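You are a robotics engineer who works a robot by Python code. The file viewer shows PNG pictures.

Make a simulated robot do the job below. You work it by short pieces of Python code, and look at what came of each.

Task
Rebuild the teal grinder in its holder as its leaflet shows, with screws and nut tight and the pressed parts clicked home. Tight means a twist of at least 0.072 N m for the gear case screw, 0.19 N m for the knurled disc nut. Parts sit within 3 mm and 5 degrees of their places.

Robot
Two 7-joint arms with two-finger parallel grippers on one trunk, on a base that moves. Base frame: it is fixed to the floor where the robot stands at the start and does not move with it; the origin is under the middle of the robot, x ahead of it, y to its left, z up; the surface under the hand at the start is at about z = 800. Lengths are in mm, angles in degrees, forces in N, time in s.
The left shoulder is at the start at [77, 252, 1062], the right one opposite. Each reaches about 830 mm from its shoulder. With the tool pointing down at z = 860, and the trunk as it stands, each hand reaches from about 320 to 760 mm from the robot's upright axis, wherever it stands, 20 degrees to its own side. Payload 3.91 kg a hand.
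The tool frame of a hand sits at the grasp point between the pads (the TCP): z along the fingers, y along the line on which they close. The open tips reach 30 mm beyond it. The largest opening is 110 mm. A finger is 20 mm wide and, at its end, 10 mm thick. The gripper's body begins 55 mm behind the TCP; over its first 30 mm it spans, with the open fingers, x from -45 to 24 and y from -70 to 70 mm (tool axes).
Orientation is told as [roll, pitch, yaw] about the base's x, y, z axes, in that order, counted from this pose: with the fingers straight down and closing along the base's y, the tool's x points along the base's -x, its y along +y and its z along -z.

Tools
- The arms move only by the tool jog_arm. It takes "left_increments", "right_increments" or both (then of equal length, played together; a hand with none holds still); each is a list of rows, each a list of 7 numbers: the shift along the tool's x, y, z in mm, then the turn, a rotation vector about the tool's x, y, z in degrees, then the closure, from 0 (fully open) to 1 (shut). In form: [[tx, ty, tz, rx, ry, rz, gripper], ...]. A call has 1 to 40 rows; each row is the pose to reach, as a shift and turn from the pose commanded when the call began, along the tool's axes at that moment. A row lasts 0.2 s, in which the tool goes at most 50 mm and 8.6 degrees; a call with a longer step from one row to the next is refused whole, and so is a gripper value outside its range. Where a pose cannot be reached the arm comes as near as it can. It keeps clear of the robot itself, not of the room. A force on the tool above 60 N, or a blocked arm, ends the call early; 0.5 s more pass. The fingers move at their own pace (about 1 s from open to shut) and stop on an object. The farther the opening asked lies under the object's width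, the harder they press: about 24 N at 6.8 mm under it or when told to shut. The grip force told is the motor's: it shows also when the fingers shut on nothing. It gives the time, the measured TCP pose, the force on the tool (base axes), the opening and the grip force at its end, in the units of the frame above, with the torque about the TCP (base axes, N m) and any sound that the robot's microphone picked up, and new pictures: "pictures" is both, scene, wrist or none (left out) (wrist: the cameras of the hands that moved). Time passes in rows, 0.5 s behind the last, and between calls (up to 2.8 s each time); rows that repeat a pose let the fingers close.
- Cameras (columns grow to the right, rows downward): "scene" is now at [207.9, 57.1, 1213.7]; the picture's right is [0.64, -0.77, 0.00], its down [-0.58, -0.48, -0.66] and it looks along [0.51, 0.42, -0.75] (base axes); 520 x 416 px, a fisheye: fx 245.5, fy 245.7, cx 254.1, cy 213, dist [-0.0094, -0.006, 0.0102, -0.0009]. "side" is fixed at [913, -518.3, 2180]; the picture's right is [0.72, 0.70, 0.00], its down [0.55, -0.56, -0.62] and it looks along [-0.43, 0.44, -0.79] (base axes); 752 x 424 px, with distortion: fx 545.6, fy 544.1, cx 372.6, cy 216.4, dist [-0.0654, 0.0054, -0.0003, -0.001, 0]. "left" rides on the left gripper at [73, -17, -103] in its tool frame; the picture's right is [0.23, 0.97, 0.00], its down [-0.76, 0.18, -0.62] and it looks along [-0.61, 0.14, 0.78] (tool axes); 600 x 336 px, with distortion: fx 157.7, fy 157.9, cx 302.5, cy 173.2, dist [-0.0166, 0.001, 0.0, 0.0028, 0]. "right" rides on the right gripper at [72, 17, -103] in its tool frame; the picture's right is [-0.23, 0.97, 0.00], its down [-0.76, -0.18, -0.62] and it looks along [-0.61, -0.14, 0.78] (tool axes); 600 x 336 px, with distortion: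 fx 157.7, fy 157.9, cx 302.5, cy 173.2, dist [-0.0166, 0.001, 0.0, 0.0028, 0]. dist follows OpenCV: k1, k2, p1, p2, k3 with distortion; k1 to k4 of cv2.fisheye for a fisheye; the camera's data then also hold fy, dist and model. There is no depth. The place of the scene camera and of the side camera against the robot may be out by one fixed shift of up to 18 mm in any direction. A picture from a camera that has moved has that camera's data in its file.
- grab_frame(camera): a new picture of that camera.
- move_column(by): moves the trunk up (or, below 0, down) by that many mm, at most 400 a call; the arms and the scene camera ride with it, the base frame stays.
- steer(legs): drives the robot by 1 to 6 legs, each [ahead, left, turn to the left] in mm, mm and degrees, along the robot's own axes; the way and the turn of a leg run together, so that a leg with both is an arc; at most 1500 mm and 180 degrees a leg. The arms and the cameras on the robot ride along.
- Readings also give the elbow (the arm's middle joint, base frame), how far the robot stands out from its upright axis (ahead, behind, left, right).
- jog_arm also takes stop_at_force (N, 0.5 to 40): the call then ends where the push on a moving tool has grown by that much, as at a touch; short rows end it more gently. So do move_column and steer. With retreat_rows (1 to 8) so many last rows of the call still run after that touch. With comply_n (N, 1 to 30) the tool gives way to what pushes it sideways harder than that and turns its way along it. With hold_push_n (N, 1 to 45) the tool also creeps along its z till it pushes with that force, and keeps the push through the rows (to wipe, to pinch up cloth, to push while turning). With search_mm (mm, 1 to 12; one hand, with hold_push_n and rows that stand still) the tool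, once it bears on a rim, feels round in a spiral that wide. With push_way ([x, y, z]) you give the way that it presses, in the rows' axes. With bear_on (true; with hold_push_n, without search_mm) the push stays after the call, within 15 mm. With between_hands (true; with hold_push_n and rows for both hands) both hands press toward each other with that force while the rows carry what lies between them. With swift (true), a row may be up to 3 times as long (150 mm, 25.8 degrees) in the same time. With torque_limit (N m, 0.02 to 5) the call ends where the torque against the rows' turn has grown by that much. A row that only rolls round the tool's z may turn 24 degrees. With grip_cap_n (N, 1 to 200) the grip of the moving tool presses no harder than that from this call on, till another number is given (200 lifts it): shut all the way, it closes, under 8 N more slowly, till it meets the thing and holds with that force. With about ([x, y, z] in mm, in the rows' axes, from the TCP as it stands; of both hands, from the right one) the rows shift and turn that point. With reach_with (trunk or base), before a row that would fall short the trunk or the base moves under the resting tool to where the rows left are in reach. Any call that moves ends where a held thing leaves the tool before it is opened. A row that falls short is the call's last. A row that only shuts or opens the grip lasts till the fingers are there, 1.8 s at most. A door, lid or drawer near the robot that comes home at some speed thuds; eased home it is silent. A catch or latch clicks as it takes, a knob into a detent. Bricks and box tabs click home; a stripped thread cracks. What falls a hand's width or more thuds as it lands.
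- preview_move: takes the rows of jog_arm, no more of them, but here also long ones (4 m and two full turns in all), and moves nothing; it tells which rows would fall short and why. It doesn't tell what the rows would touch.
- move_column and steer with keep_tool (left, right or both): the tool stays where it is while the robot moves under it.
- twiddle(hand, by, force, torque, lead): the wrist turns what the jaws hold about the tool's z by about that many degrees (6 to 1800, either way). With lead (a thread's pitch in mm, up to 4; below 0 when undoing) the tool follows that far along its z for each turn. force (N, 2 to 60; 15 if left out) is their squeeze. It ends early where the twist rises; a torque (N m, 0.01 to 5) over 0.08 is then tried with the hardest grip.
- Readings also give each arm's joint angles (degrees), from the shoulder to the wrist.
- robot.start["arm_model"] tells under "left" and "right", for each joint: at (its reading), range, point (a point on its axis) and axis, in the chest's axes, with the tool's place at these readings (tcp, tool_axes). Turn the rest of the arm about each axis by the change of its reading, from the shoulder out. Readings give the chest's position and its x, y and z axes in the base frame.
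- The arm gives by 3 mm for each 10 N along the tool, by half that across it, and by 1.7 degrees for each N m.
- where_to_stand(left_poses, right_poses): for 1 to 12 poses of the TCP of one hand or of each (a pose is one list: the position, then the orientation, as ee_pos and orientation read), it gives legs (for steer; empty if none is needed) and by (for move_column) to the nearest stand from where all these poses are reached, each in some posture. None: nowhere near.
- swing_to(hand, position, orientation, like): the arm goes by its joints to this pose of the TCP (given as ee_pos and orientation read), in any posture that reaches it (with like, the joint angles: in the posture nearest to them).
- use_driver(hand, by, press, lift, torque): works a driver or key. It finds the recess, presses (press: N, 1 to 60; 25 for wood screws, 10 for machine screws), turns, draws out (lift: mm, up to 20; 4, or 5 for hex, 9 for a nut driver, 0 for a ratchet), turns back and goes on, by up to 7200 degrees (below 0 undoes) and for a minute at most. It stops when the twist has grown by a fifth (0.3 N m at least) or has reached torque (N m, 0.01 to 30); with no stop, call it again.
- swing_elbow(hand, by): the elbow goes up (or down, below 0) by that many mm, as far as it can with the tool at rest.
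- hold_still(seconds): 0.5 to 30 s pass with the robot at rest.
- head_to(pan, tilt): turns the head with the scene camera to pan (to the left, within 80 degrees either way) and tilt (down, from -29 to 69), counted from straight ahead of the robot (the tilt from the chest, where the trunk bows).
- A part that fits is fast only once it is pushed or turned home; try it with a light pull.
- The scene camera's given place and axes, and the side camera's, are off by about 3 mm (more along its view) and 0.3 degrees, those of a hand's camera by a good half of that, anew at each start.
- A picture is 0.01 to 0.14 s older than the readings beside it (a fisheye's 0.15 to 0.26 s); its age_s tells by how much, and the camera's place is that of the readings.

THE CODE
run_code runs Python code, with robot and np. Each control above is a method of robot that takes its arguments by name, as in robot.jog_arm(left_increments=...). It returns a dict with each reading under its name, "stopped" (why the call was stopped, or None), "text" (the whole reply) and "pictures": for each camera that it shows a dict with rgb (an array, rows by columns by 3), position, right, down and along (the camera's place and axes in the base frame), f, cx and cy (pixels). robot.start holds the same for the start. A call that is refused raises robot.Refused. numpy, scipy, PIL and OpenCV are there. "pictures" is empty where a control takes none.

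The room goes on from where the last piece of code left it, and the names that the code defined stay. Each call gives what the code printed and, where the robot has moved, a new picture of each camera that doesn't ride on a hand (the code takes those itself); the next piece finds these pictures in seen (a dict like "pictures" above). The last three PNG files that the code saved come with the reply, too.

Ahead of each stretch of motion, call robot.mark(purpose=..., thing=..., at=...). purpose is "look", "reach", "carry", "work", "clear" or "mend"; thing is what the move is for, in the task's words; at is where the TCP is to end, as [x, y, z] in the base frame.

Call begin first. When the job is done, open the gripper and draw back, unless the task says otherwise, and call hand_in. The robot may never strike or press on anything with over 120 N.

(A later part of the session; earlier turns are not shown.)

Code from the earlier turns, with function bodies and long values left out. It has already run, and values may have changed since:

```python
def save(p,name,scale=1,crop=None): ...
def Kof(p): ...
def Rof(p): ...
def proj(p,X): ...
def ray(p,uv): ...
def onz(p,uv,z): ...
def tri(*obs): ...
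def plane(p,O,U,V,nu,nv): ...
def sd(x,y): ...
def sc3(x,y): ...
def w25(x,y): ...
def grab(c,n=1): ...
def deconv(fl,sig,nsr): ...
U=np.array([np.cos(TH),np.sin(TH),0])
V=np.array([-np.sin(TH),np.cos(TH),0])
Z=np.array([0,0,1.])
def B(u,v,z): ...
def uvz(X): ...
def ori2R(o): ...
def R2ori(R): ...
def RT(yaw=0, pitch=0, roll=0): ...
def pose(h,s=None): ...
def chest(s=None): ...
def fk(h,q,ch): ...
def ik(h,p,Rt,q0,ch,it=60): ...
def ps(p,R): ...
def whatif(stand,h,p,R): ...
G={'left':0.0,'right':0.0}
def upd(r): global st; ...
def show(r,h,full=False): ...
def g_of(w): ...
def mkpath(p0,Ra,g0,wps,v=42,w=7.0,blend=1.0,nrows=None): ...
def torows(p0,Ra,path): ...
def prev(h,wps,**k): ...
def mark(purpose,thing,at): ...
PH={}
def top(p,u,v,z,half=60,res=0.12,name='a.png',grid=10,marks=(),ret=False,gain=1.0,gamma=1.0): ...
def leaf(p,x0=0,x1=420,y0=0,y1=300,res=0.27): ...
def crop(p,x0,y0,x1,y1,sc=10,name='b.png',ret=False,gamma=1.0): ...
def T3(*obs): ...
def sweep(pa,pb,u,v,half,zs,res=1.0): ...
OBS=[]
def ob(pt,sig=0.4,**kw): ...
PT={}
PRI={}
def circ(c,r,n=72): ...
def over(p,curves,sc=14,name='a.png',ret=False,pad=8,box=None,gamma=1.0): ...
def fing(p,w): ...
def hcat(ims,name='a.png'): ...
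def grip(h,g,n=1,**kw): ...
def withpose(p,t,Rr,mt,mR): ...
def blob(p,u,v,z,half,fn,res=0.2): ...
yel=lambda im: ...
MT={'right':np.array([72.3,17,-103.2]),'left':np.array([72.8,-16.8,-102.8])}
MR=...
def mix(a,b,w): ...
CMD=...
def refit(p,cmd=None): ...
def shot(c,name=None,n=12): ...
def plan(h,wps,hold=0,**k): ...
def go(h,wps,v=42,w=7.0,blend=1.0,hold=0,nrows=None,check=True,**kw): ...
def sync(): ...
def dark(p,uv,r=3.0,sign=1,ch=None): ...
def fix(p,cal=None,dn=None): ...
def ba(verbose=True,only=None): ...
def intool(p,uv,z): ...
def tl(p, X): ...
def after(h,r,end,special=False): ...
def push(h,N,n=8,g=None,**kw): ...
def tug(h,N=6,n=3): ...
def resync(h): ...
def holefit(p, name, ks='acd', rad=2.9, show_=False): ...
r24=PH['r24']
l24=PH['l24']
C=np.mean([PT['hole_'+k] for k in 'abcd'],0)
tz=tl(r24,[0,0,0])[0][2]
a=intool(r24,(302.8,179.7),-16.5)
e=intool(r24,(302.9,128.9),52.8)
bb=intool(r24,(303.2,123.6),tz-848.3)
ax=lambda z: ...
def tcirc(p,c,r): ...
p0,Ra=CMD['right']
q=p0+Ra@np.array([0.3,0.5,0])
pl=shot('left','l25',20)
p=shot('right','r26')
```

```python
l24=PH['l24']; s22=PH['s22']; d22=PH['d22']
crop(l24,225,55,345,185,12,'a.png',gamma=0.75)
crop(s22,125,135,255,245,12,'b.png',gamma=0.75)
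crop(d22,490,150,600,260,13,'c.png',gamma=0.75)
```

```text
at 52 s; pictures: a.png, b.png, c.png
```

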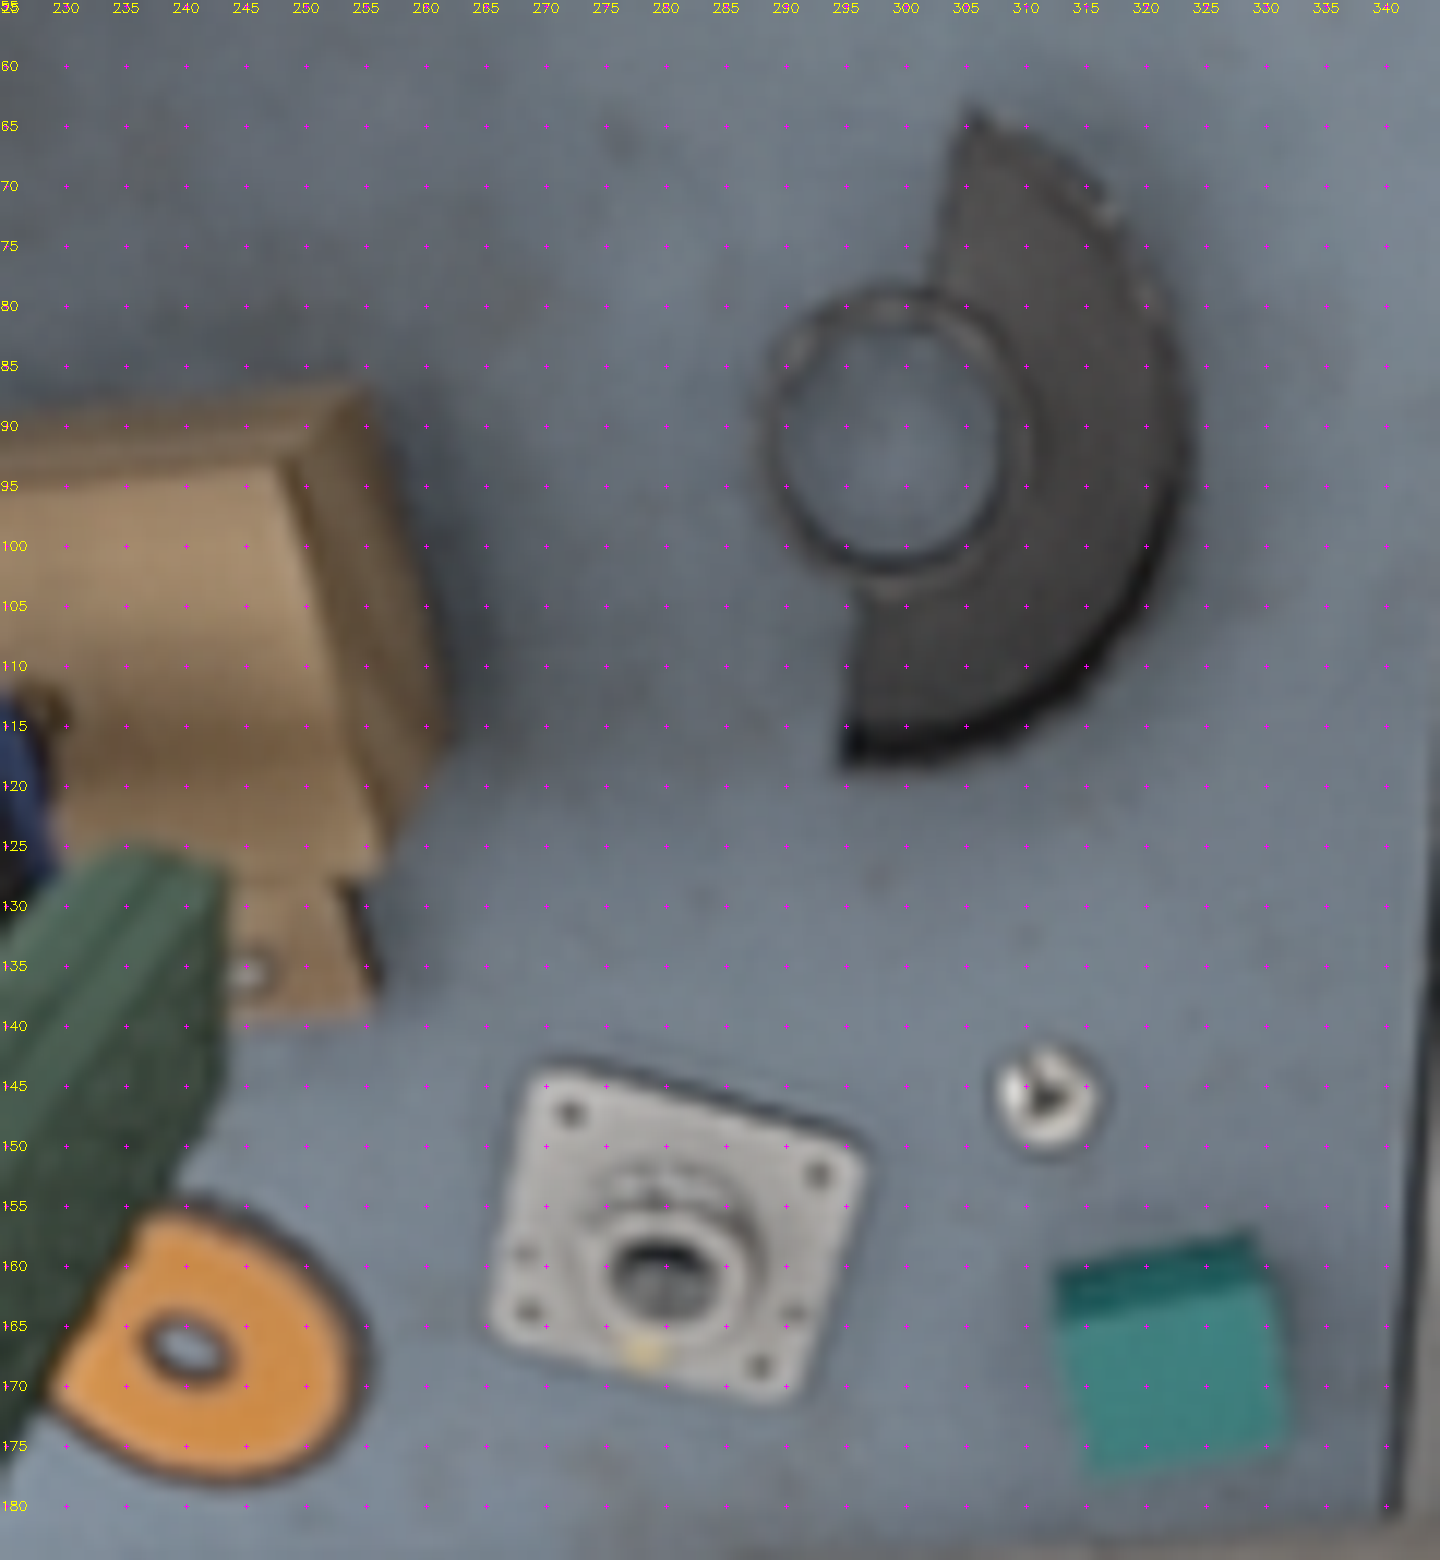

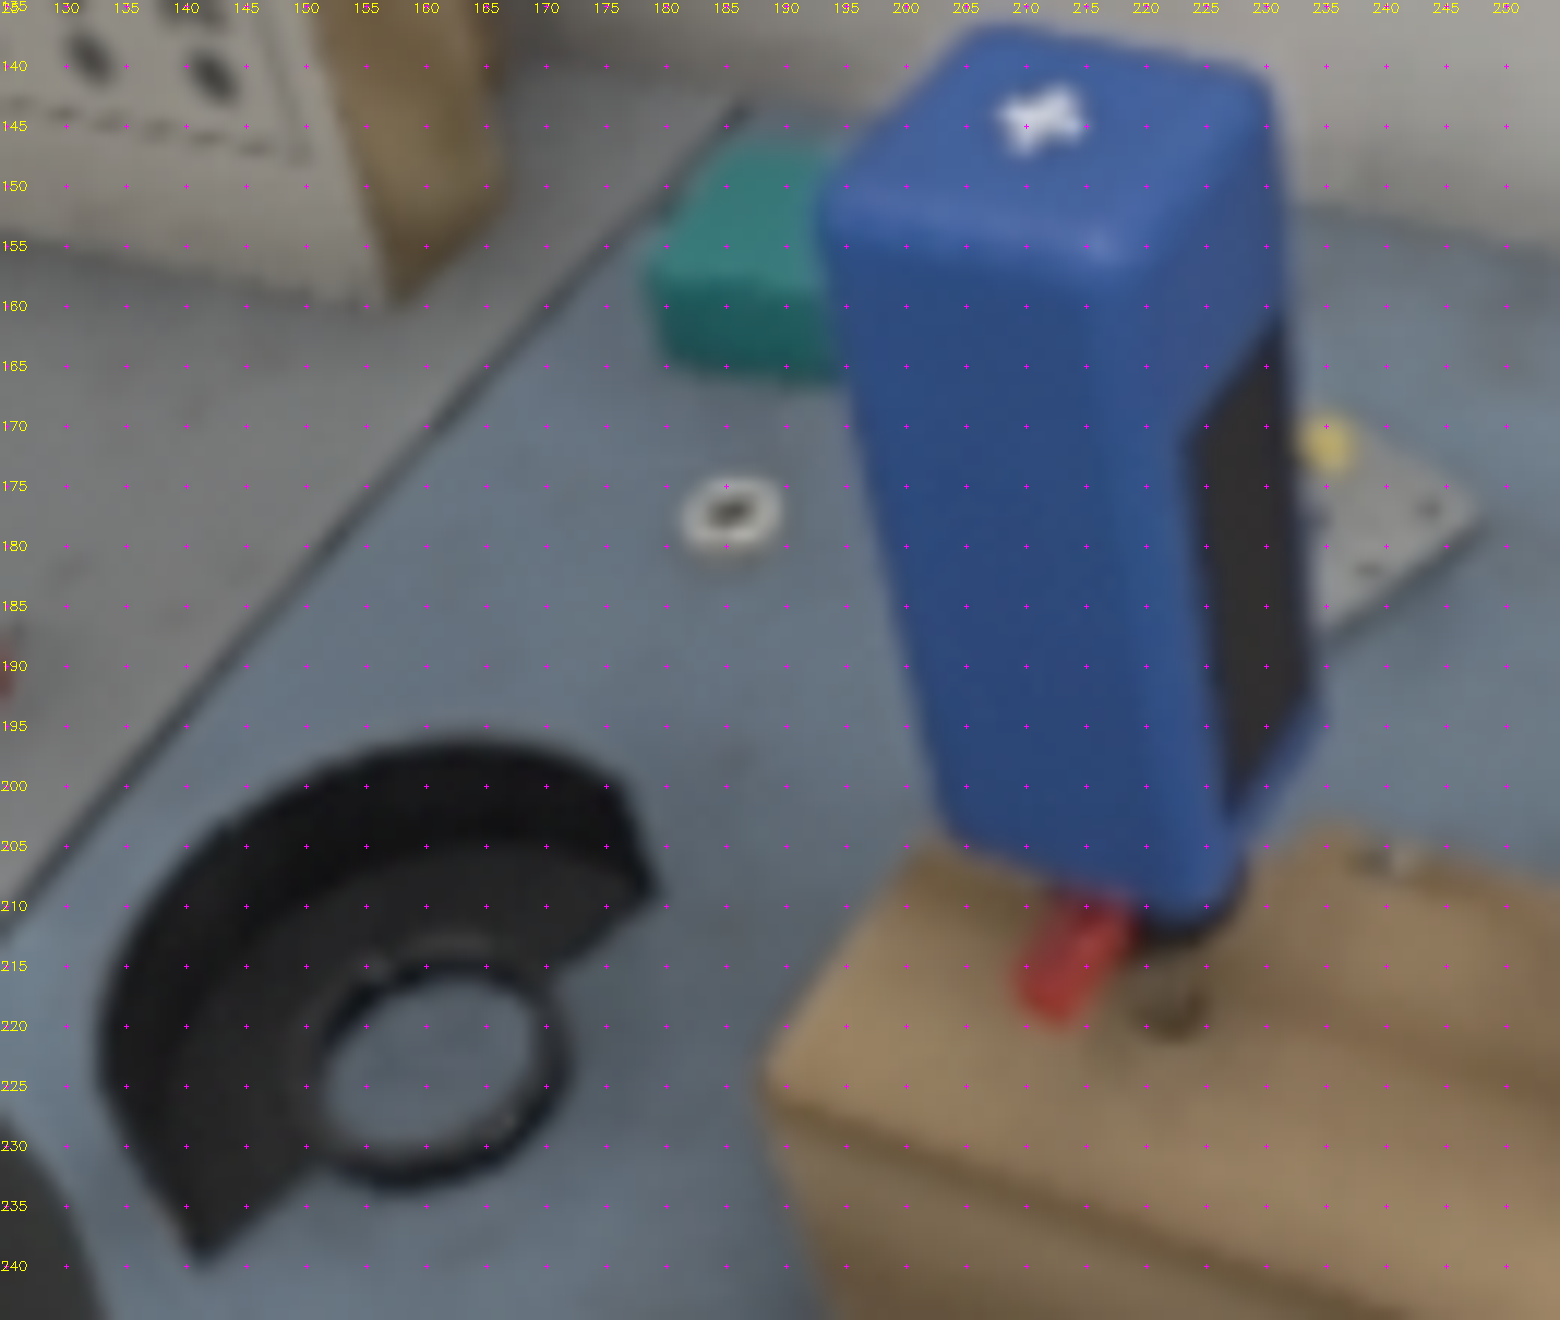

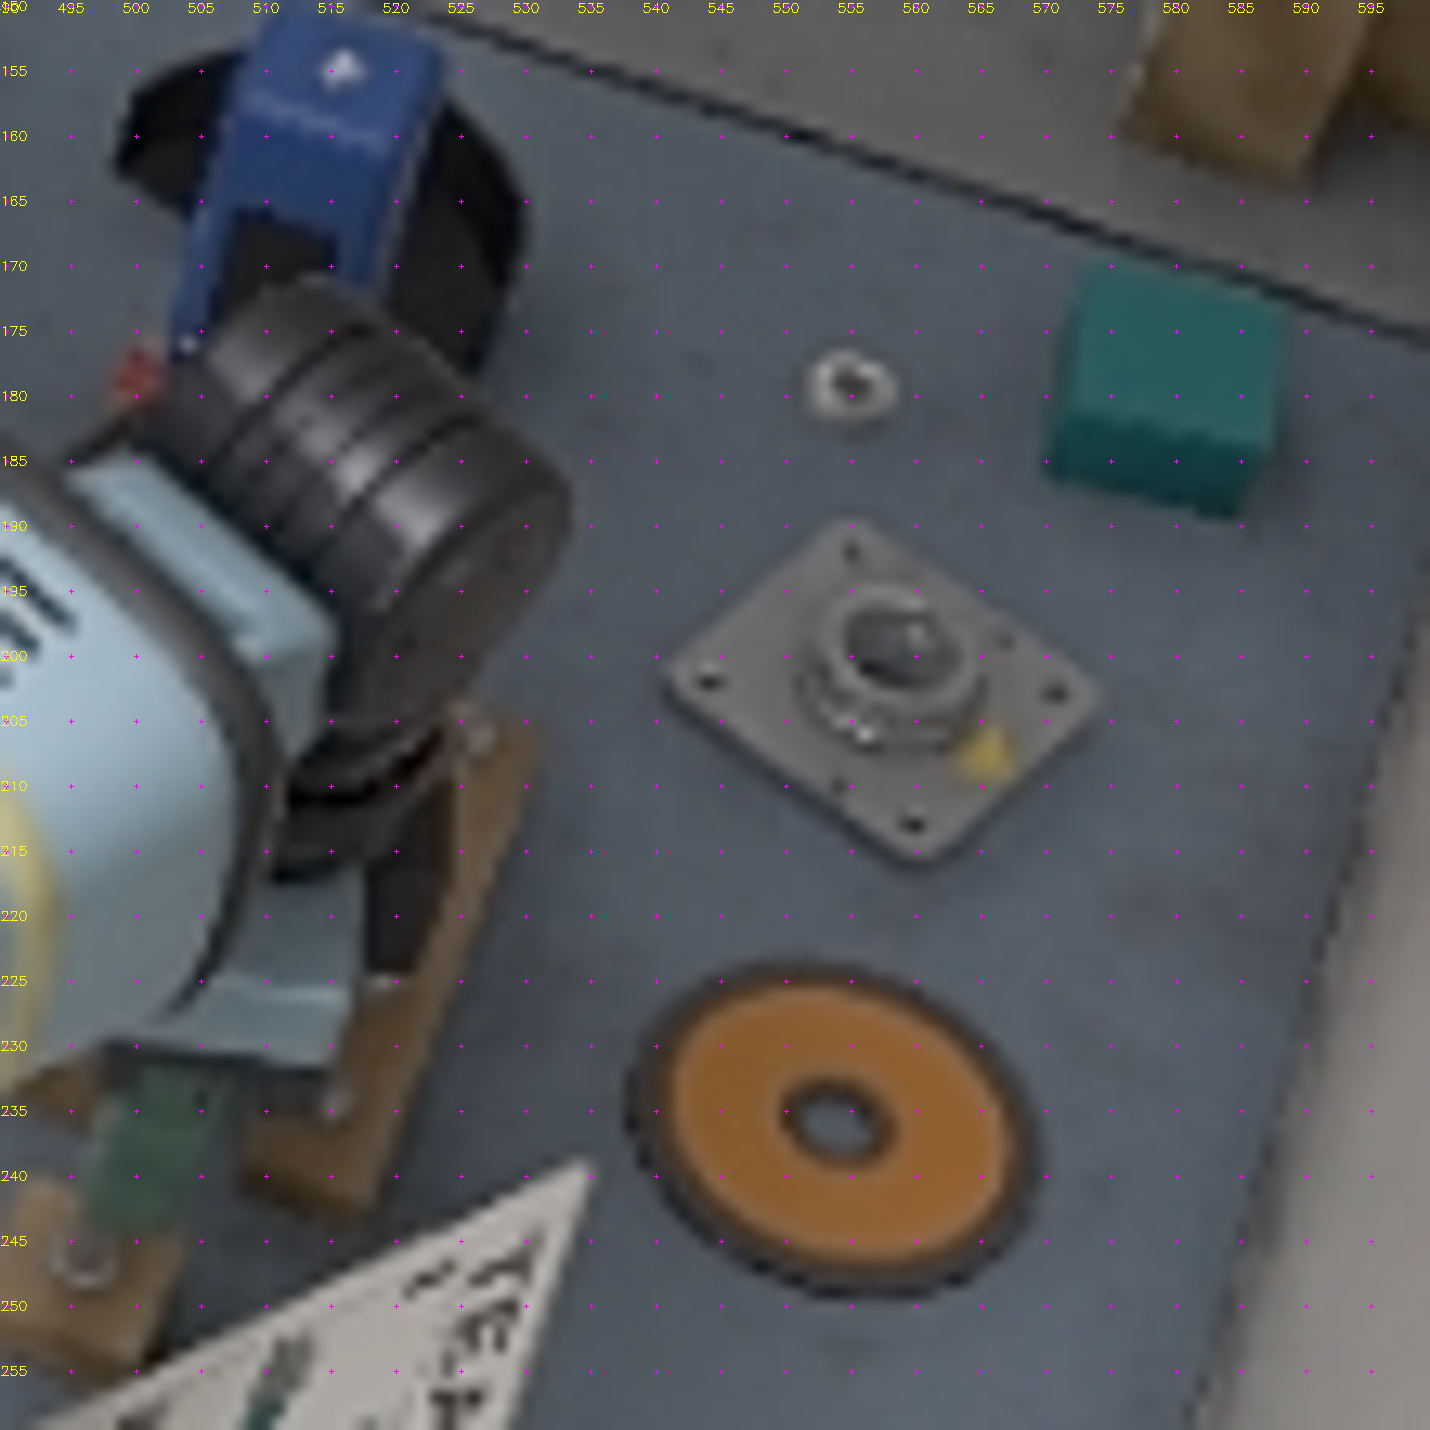

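```python
OBS[:]=[o for o in OBS if o[0] not in('washer',)]; PT.pop('washer',None)
ob('spacer',0.4,l24=(311.6,146.6),s22=(185.4,177.2),d22=(554.9,179.1))
ob('cv1',0.3,l24=(292.8,152.4),d22=(555.1,192.0)); ob('cv2',0.3,l24=(272.0,147.3),d22=(544.1,202.0))
ob('cv3',0.3,l24=(268.6,163.9),d22=(559.8,212.9),s22=(243.6,176.9)); ob('cv4',0.3,l24=(287.8,168.3),d22=(570.7,202.9))
ob('cvboss',0.4,l24=(280.0,161.3),d22=(558.9,199.4))
ob('cvd1',0.4,l24=(268.2,159.0),d22=(554.1,210.0),s22=(238.6,182.0)); ob('cvd2',0.4,l24=(290.7,164.0),d22=(566.9,198.9))
ob('disc',0.4,l24=(240.0,167.0),d22=(554.0,236.0))
ob('cap1',0.6,l24=(313.2,164.8),d22=(571.8,181.2)); ob('cap2',0.6,l24=(329.7,161.7),d22=(573.3,169.8),s22=(178.5,157.5)); ob('cap3',0.6,l24=(332,174.5),d22=(588.5,173)); ob('cap4',0.6,l24=(315.5,177.5),d22=(587.5,184.2))
ob('blue_top',0.3,s22=(211.4,144.4),d22=(515.9,154.6),l24=dark(l24,proj(l24,PT['blue_top'])[0],5,-1))
ob('panel',1.0,s22=(157.5,160),d22=(576,160))
ob('guard',0.6,l24=(298.6,91.5),s22=(160.3,222.5),left0=(230+1388/8-.5,30+850/8-.5))
ba(only=['spacer','cv1','cv2','cv3','cv4','cvboss','cvd1','cvd2','disc','cap1','cap2','cap3','cap4','blue_top','panel','guard','gear','gasket','nut','bearing','slider'])
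print(uvz(tri((s22,(146,55)),(d22,(617,77)))[0]))
print(uvz(onz(l24,(330,183),800)),uvz(onz(d22,(589,225),800)))
p0,_=CMD['left']; sp=PT['spacer']; q=np.array([sp[0],sp[1],0])
for yaw in (-19,0,-45): print(prev('left',[(q+950*Z-20*U,RT(yaw)),(q+833*Z,RT(yaw))]))
```

```text
left [ 0.99  0.4  -2.07  0.18 -0.03 -0.03]; right [-0.17 -0.24 -1.03  0.09  0.17  0.07]; scene [ 4.39  5.98 10.37  0.43 -0.07 -0.1 ]; side [-2.120e+00  7.300e+00  1.018e+01  3.000e-02 -1.000e-02  6.000e-02]; 
bearing [402.8 465.5 811.5] sd [1.4 3.  5.3] side0[ 0.1 -0. ] left0[-0.1 -0.1]
blue_top [ 594.8  406.7 1025.5] sd [0.9 0.9 0.9] scene0[ 0.5 -0. ] side0[-0.1 -0.2] s22[ 0.  -0.1] d22[-0.1  0.1] l24[ 0.  -0.1]
cap1 [782.4 580.6 823. ] sd [2.1 2.3 3.1] l24[-0.1 -0.1] d22[ 0.2 -0.1]
cap2 [775.  629.6 826.4] sd [1.9 2.4 2.7] l24[-0.   0.2] d22[-0.1  0.2] s22[-0.2  0. ]
cap3 [824.9 637.8 826.1] sd [2.2 2.7 3.3] l24[0.2 0.2] d22[-0.2  0.2]
cap4 [832.  585.6 826. ] sd [2.2 2.5 3.1] l24[0.1 0.2] d22[-0.2  0.1]
cv1 [742.8 523.6 807.6] sd [1.4 1.5 1.9] l24[-0. -0.] d22[ 0.1 -0. ]
cv2 [720.1 465.9 806.9] sd [1.4 1.3 1.7] l24[-0. -0.] d22[ 0. -0.]
cv3 [777.3 442.5 807.7] sd [1.4 1.3 1.6] l24[0.  0.2] d22[-0.  -0.1] s22[0.  0.2]
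cv4 [800.4 499.6 806.9] sd [1.5 1.5 1.9] l24[0.  0.1] d22[-0.1  0. ]
cvboss [760.9 483.5 822.1] sd [1.6 1.6 2. ] l24[0. 0.] d22[-0.  0.]
cvd1 [757.5 446.6 807.6] sd [1.5 1.4 1.8] l24[ 0.2 -0.3] d22[-0.1 -0.1] s22[ 0.3 -0.2]
cvd2 [785.  511.3 806.6] sd [1.7 1.7 2.2] l24[0.1 0.1] d22[-0.1  0. ]
disc [781.7 347.2 804.2] sd [1.4 1.4 1.5] scene0[-0.2 -0.1] side0[-0.1 -0.2] right0[-0.6  0.6] l24[0.1 0.1] d22[-0.2 -0.3]
gasket [788.8 177.8 801.6] sd [2.3 3.  3.5] scene0[-0. -0.] side0[-0.  0.]
gear [ 410.2 -122.   820.4] sd [0.9 0.8 1.3] right0[ 0.2 -0.3] left0[ 0.1 -0.1] s1[ 0.3 -0.2] side0[-0.1  0.2]
guard [582.8 559.3 804.8] sd [1.4 1.8 2.6] l24[-0.  0.] s22[-0.   0.7] left0[0.3 0.9]
nut [459.  441.7 810.8] sd [1.3 2.3 2.9] scene0[-0.1 -0.1] side0[0.  0.1] left0[ 0.  -0.1]
panel [775.3 711.1 800.3] sd [2.9 6.7 5.7] s22[0.2 0.2] d22[ 0.1 -0.3]
slider [496.1 345.  813.1] sd [1.4 2.  2.8] scene0[-0.1  0. ] side0[-0.1  0.1] left0[0.  0.2]
spacer [728.5 580.4 808.4] sd [1.5 1.7 2.1] l24[ 0.  -0.1] s22[0.2 0. ] d22[ 0.1 -0.2]
[ 806.4  720.5 1123.2]
[883.7 635.  800. ] [875.  440.6 800. ]
every row is in reach
every row is in reach
every row is in reach
at 52 s; pictures: scene, side
```

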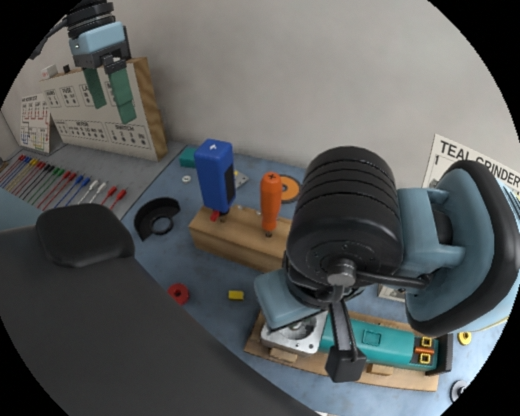

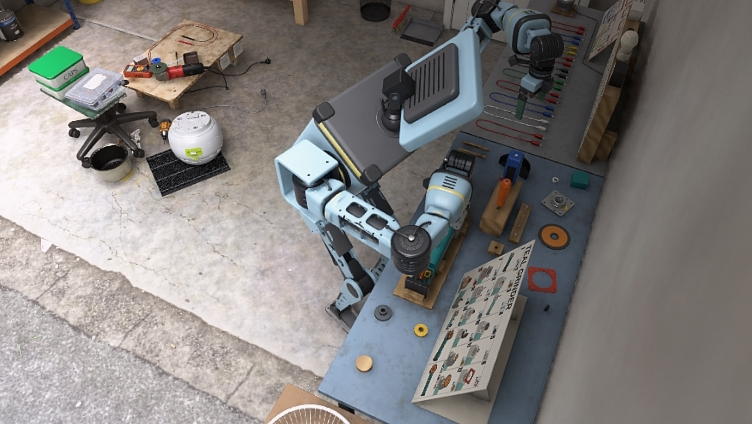

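```python
def go2(wl,wr,v=42,w=7.0,blend=1.0,**kw):
    n=max(len(plan('left',wl,v=v,w=w,blend=blend)[0]),len(plan('right',wr,v=v,w=w,blend=blend)[0]))
    rl,pl=plan('left',wl,v=v,w=w,blend=blend,nrows=n); rr,pr=plan('right',wr,v=v,w=w,blend=blend,nrows=n)
    t=robot.preview_move(left_increments=rl,right_increments=rr)['text']
    if not t.startswith('every row is in reach'): raise Exception('PREVIEW: '+t)
    r=upd(robot.jog_arm(left_increments=rl,right_increments=rr,**kw)); G['left']=rl[-1][6];G['right']=rr[-1][6]
    for h,pa in(('left',pl),('right',pr)):
        after(h,r,pa[-1][:2]); show(r,h); print('    err',uvz(pose(h)[0]-pa[-1][0]),n,'rows')
    return r
def xy(X): return np.array([X[0],X[1],0.])
mark('clear','spindle',pose('right')[0]+60*Z)
r=grip('right',g_of(34))
p0,Ra=CMD['right']; qg=xy(PT['gear']); qs=xy(PT['spacer'])
mark('reach','gear',qg+868*Z)
r=go2([(qs+960*Z-30*U,RT(-19),g_of(40)),(qs+868*Z,RT(-19),g_of(38))],
      [(xy(p0)+968*Z,Ra),(xy(p0)+972*Z-60*V,RT(32)),(qg+945*Z+25*V,RT(0),g_of(38)),(qg+868*Z,RT(-5),g_of(38))],v=44,blend=0.8)
pr=shot('right','r27'); pl=shot('left','l27')
hcat([over(pr,[circ(PT['gear'],10),circ(qg+808*Z,25)],9,ret=True,box=(255,95,350,185),gamma=0.7),over(pl,[circ(PT['spacer'],10),circ(qs+800*Z,10)],9,ret=True,box=(255,95,350,185),gamma=0.8)],'a.png')
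save(np.rot90(pl['rgb'],2),'b.png',2.6); save(np.rot90(pr['rgb'],2),'c.png',2.6)
```

```text
t=53.2 stopped=None right: uvz=[471.9 240.1 901.2] rpy(bench)=[ 0.1  0.1 40.3] F=[ 0.5 -0.2 -0.2] T=[-0.03, -0.01, -0.01] w=34.2 gf=0.0 q=[123.0, 0.5, -86.3, 112.2, -87.5, 93.1, -127.5] elbow=[ 456.3  -68.5 1071.8]
   | right joints allow a turn about the tool's z of: [300.0, -40.0]
t=56.4 stopped=None left: uvz=[727.6 578.4 870.6] rpy(bench)=[  0.1   0.2 -18.8] F=[ 0.3 -0.1  0.5] T=[-0.02, -0.01, 0.0] w=37.7 gf=0.0 q=[0.4, 115.9, 13.3, 104.4, 107.7, -65.5, 20.8] elbow=[ 492.4  734.3 1182.3]
   | left joints allow a turn about the tool's z of: [190.0, -170.0]
   | right joints allow a turn about the tool's z of: [300.0, -40.0]
    err [-0.9 -1.9  2.6] 14 rows
t=56.4 stopped=None right: uvz=[ 407.9 -122.6  865.1] rpy(bench)=[ 0.1  0.  -4.9] F=[0.5 0.2 1.5] T=[0.0, 0.01, -0.04] w=38.3 gf=0.1 q=[111.8, 69.8, -80.7, 133.8, -92.7, 92.2, -130.3] elbow=[ 165.6 -313.8 1045.1]
   | left joints allow a turn about the tool's z of: [190.0, -170.0]
   | right joints allow a turn about the tool's z of: [300.0, -40.0]
    err [-2.3 -0.6 -2.9] 14 rows
at 56 s; pictures: scene, side, a.png, b.png, c.png
```

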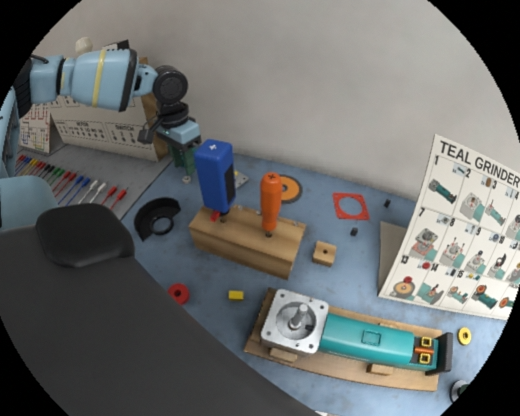

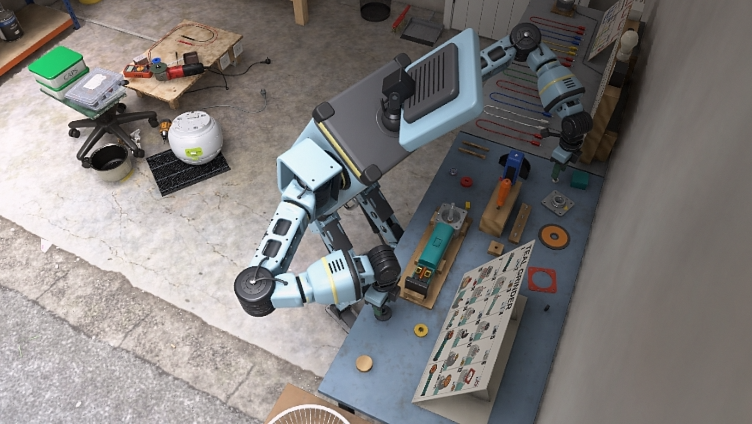

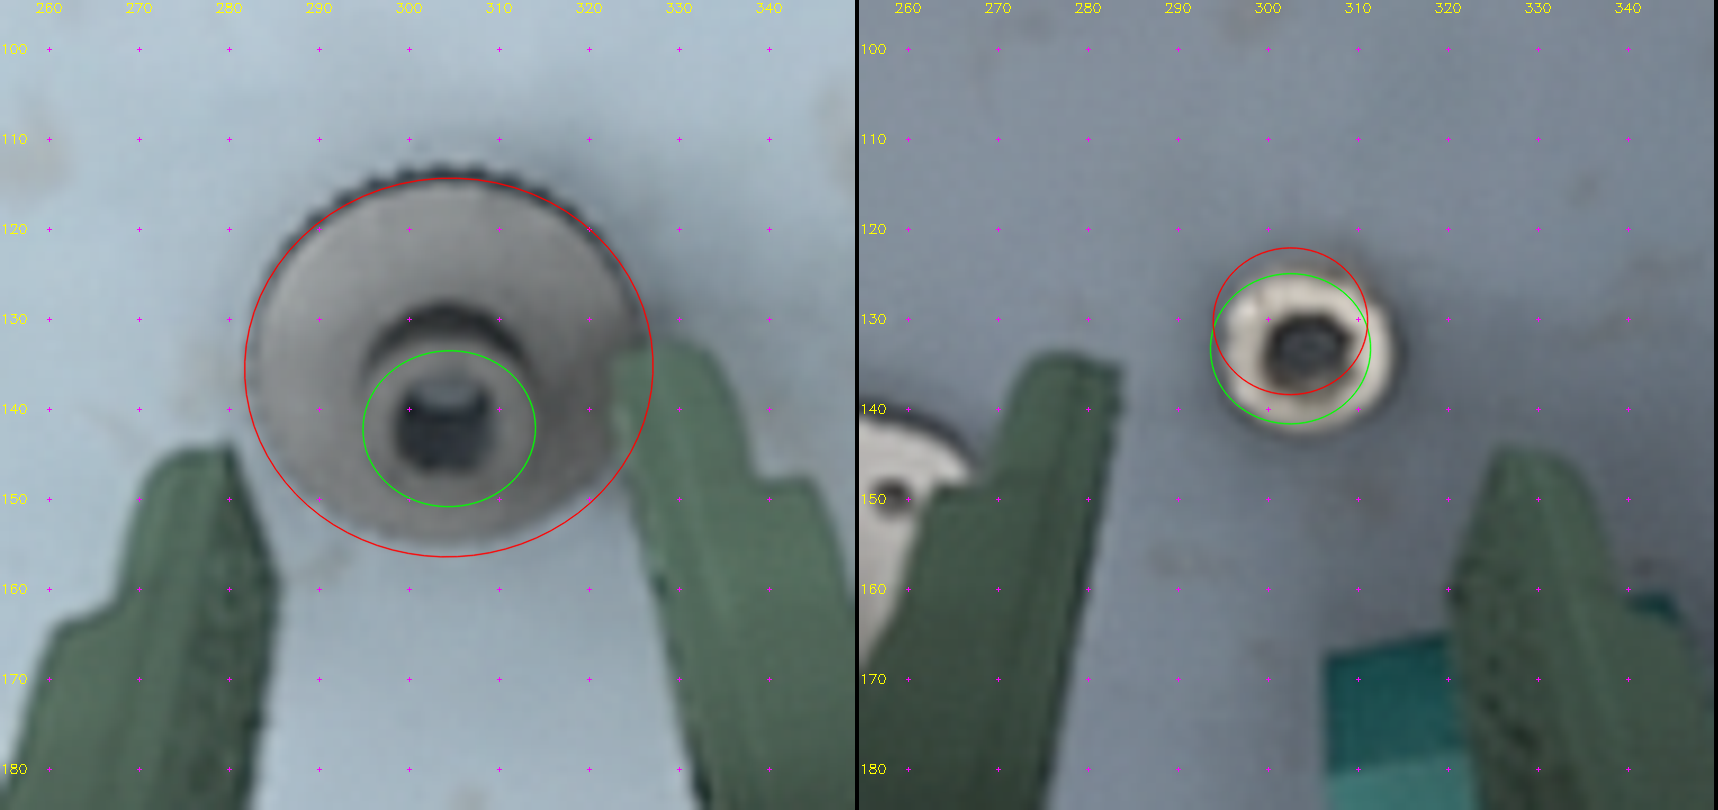

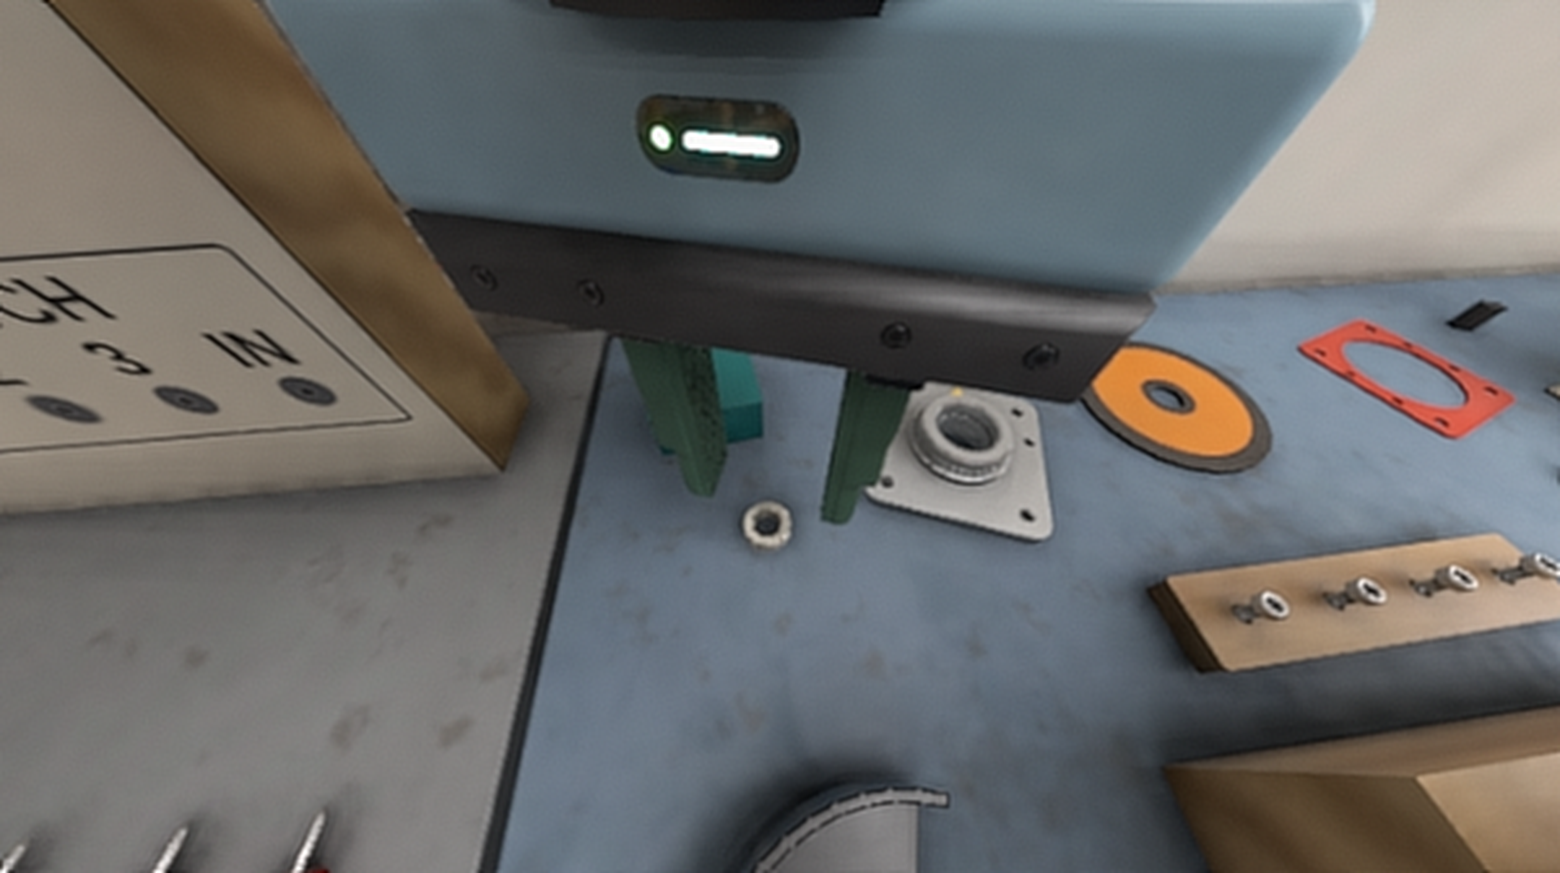

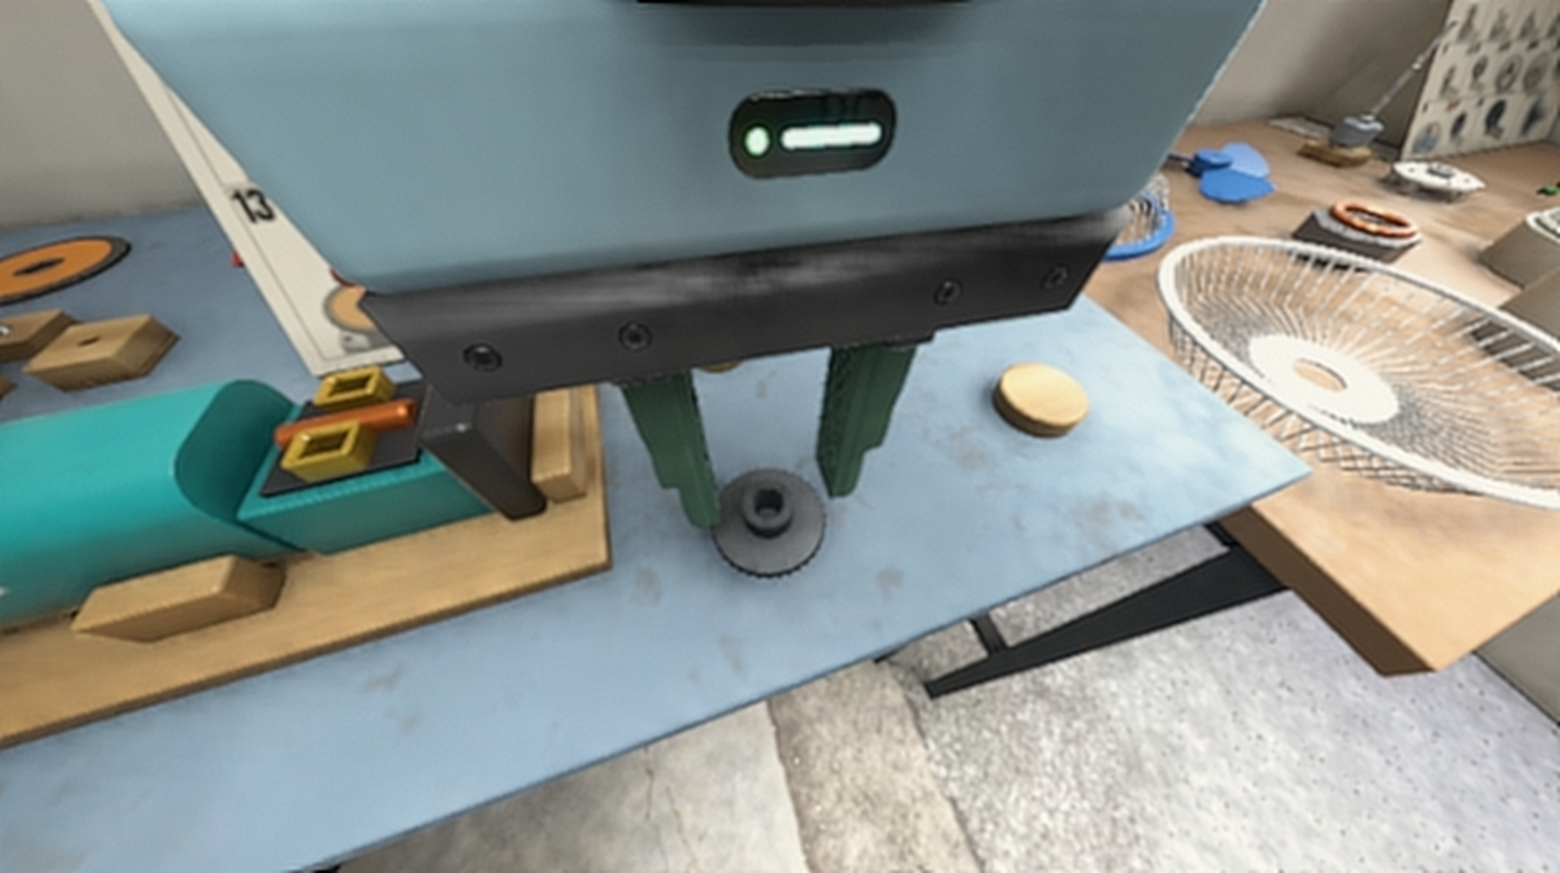

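```python
def gtool(p):
    c=p['cam']; Rg=p['given'][1].T@MR[c].T; return p['given'][0]-Rg@MT[c],Rg
for n in ['r22','r24','r27','l27','l24']:
    p=PH[n]; print(n,'cam-derived',uvz(gtool(p)[0]),(R2ori(gtool(p)[1])-[0,0,19]).round(1),'meas',uvz(p['meas'][0]))
print(uvz(CMD['left'][0]),uvz(CMD['right'][0]),uvz(qg),uvz(qs))
r27,l27=PH['r27'],PH['l27']
hcat([crop(r27,275,108,335,160,16,ret=True,gamma=0.7),crop(l27,285,115,325,150,20,ret=True)],'a.png')
crop(l27,0,60,290,235,6,'b.png')
```

```text
r22 cam-derived [631.6 218.2 900.8] [ 0.   0.6 15.1] meas [632.4 217.5 899.8]
r24 cam-derived [470.6 238.5 937.2] [ 0.   0.1 39.9] meas [471.2 238.8 935.5]
r27 cam-derived [ 406.4 -122.6  865.3] [ 0.1  0.  -5.1] meas [ 407.9 -122.6  865.1]
l27 cam-derived [728.9 579.3 870.1] [  0.2   0.1 -19. ] meas [727.6 578.4 870.6]
l24 cam-derived [ 578.1  566.1 1103.9] [ -0.1  -0.1 -18.9] meas [ 579.8  568.8 1105.1]
[728.2 579.8 868.8] [ 407.9 -122.6  865.1] [ 410.2 -122.     0. ] [728.5 580.4   0. ]
at 56 s; pictures: a.png, b.png
```

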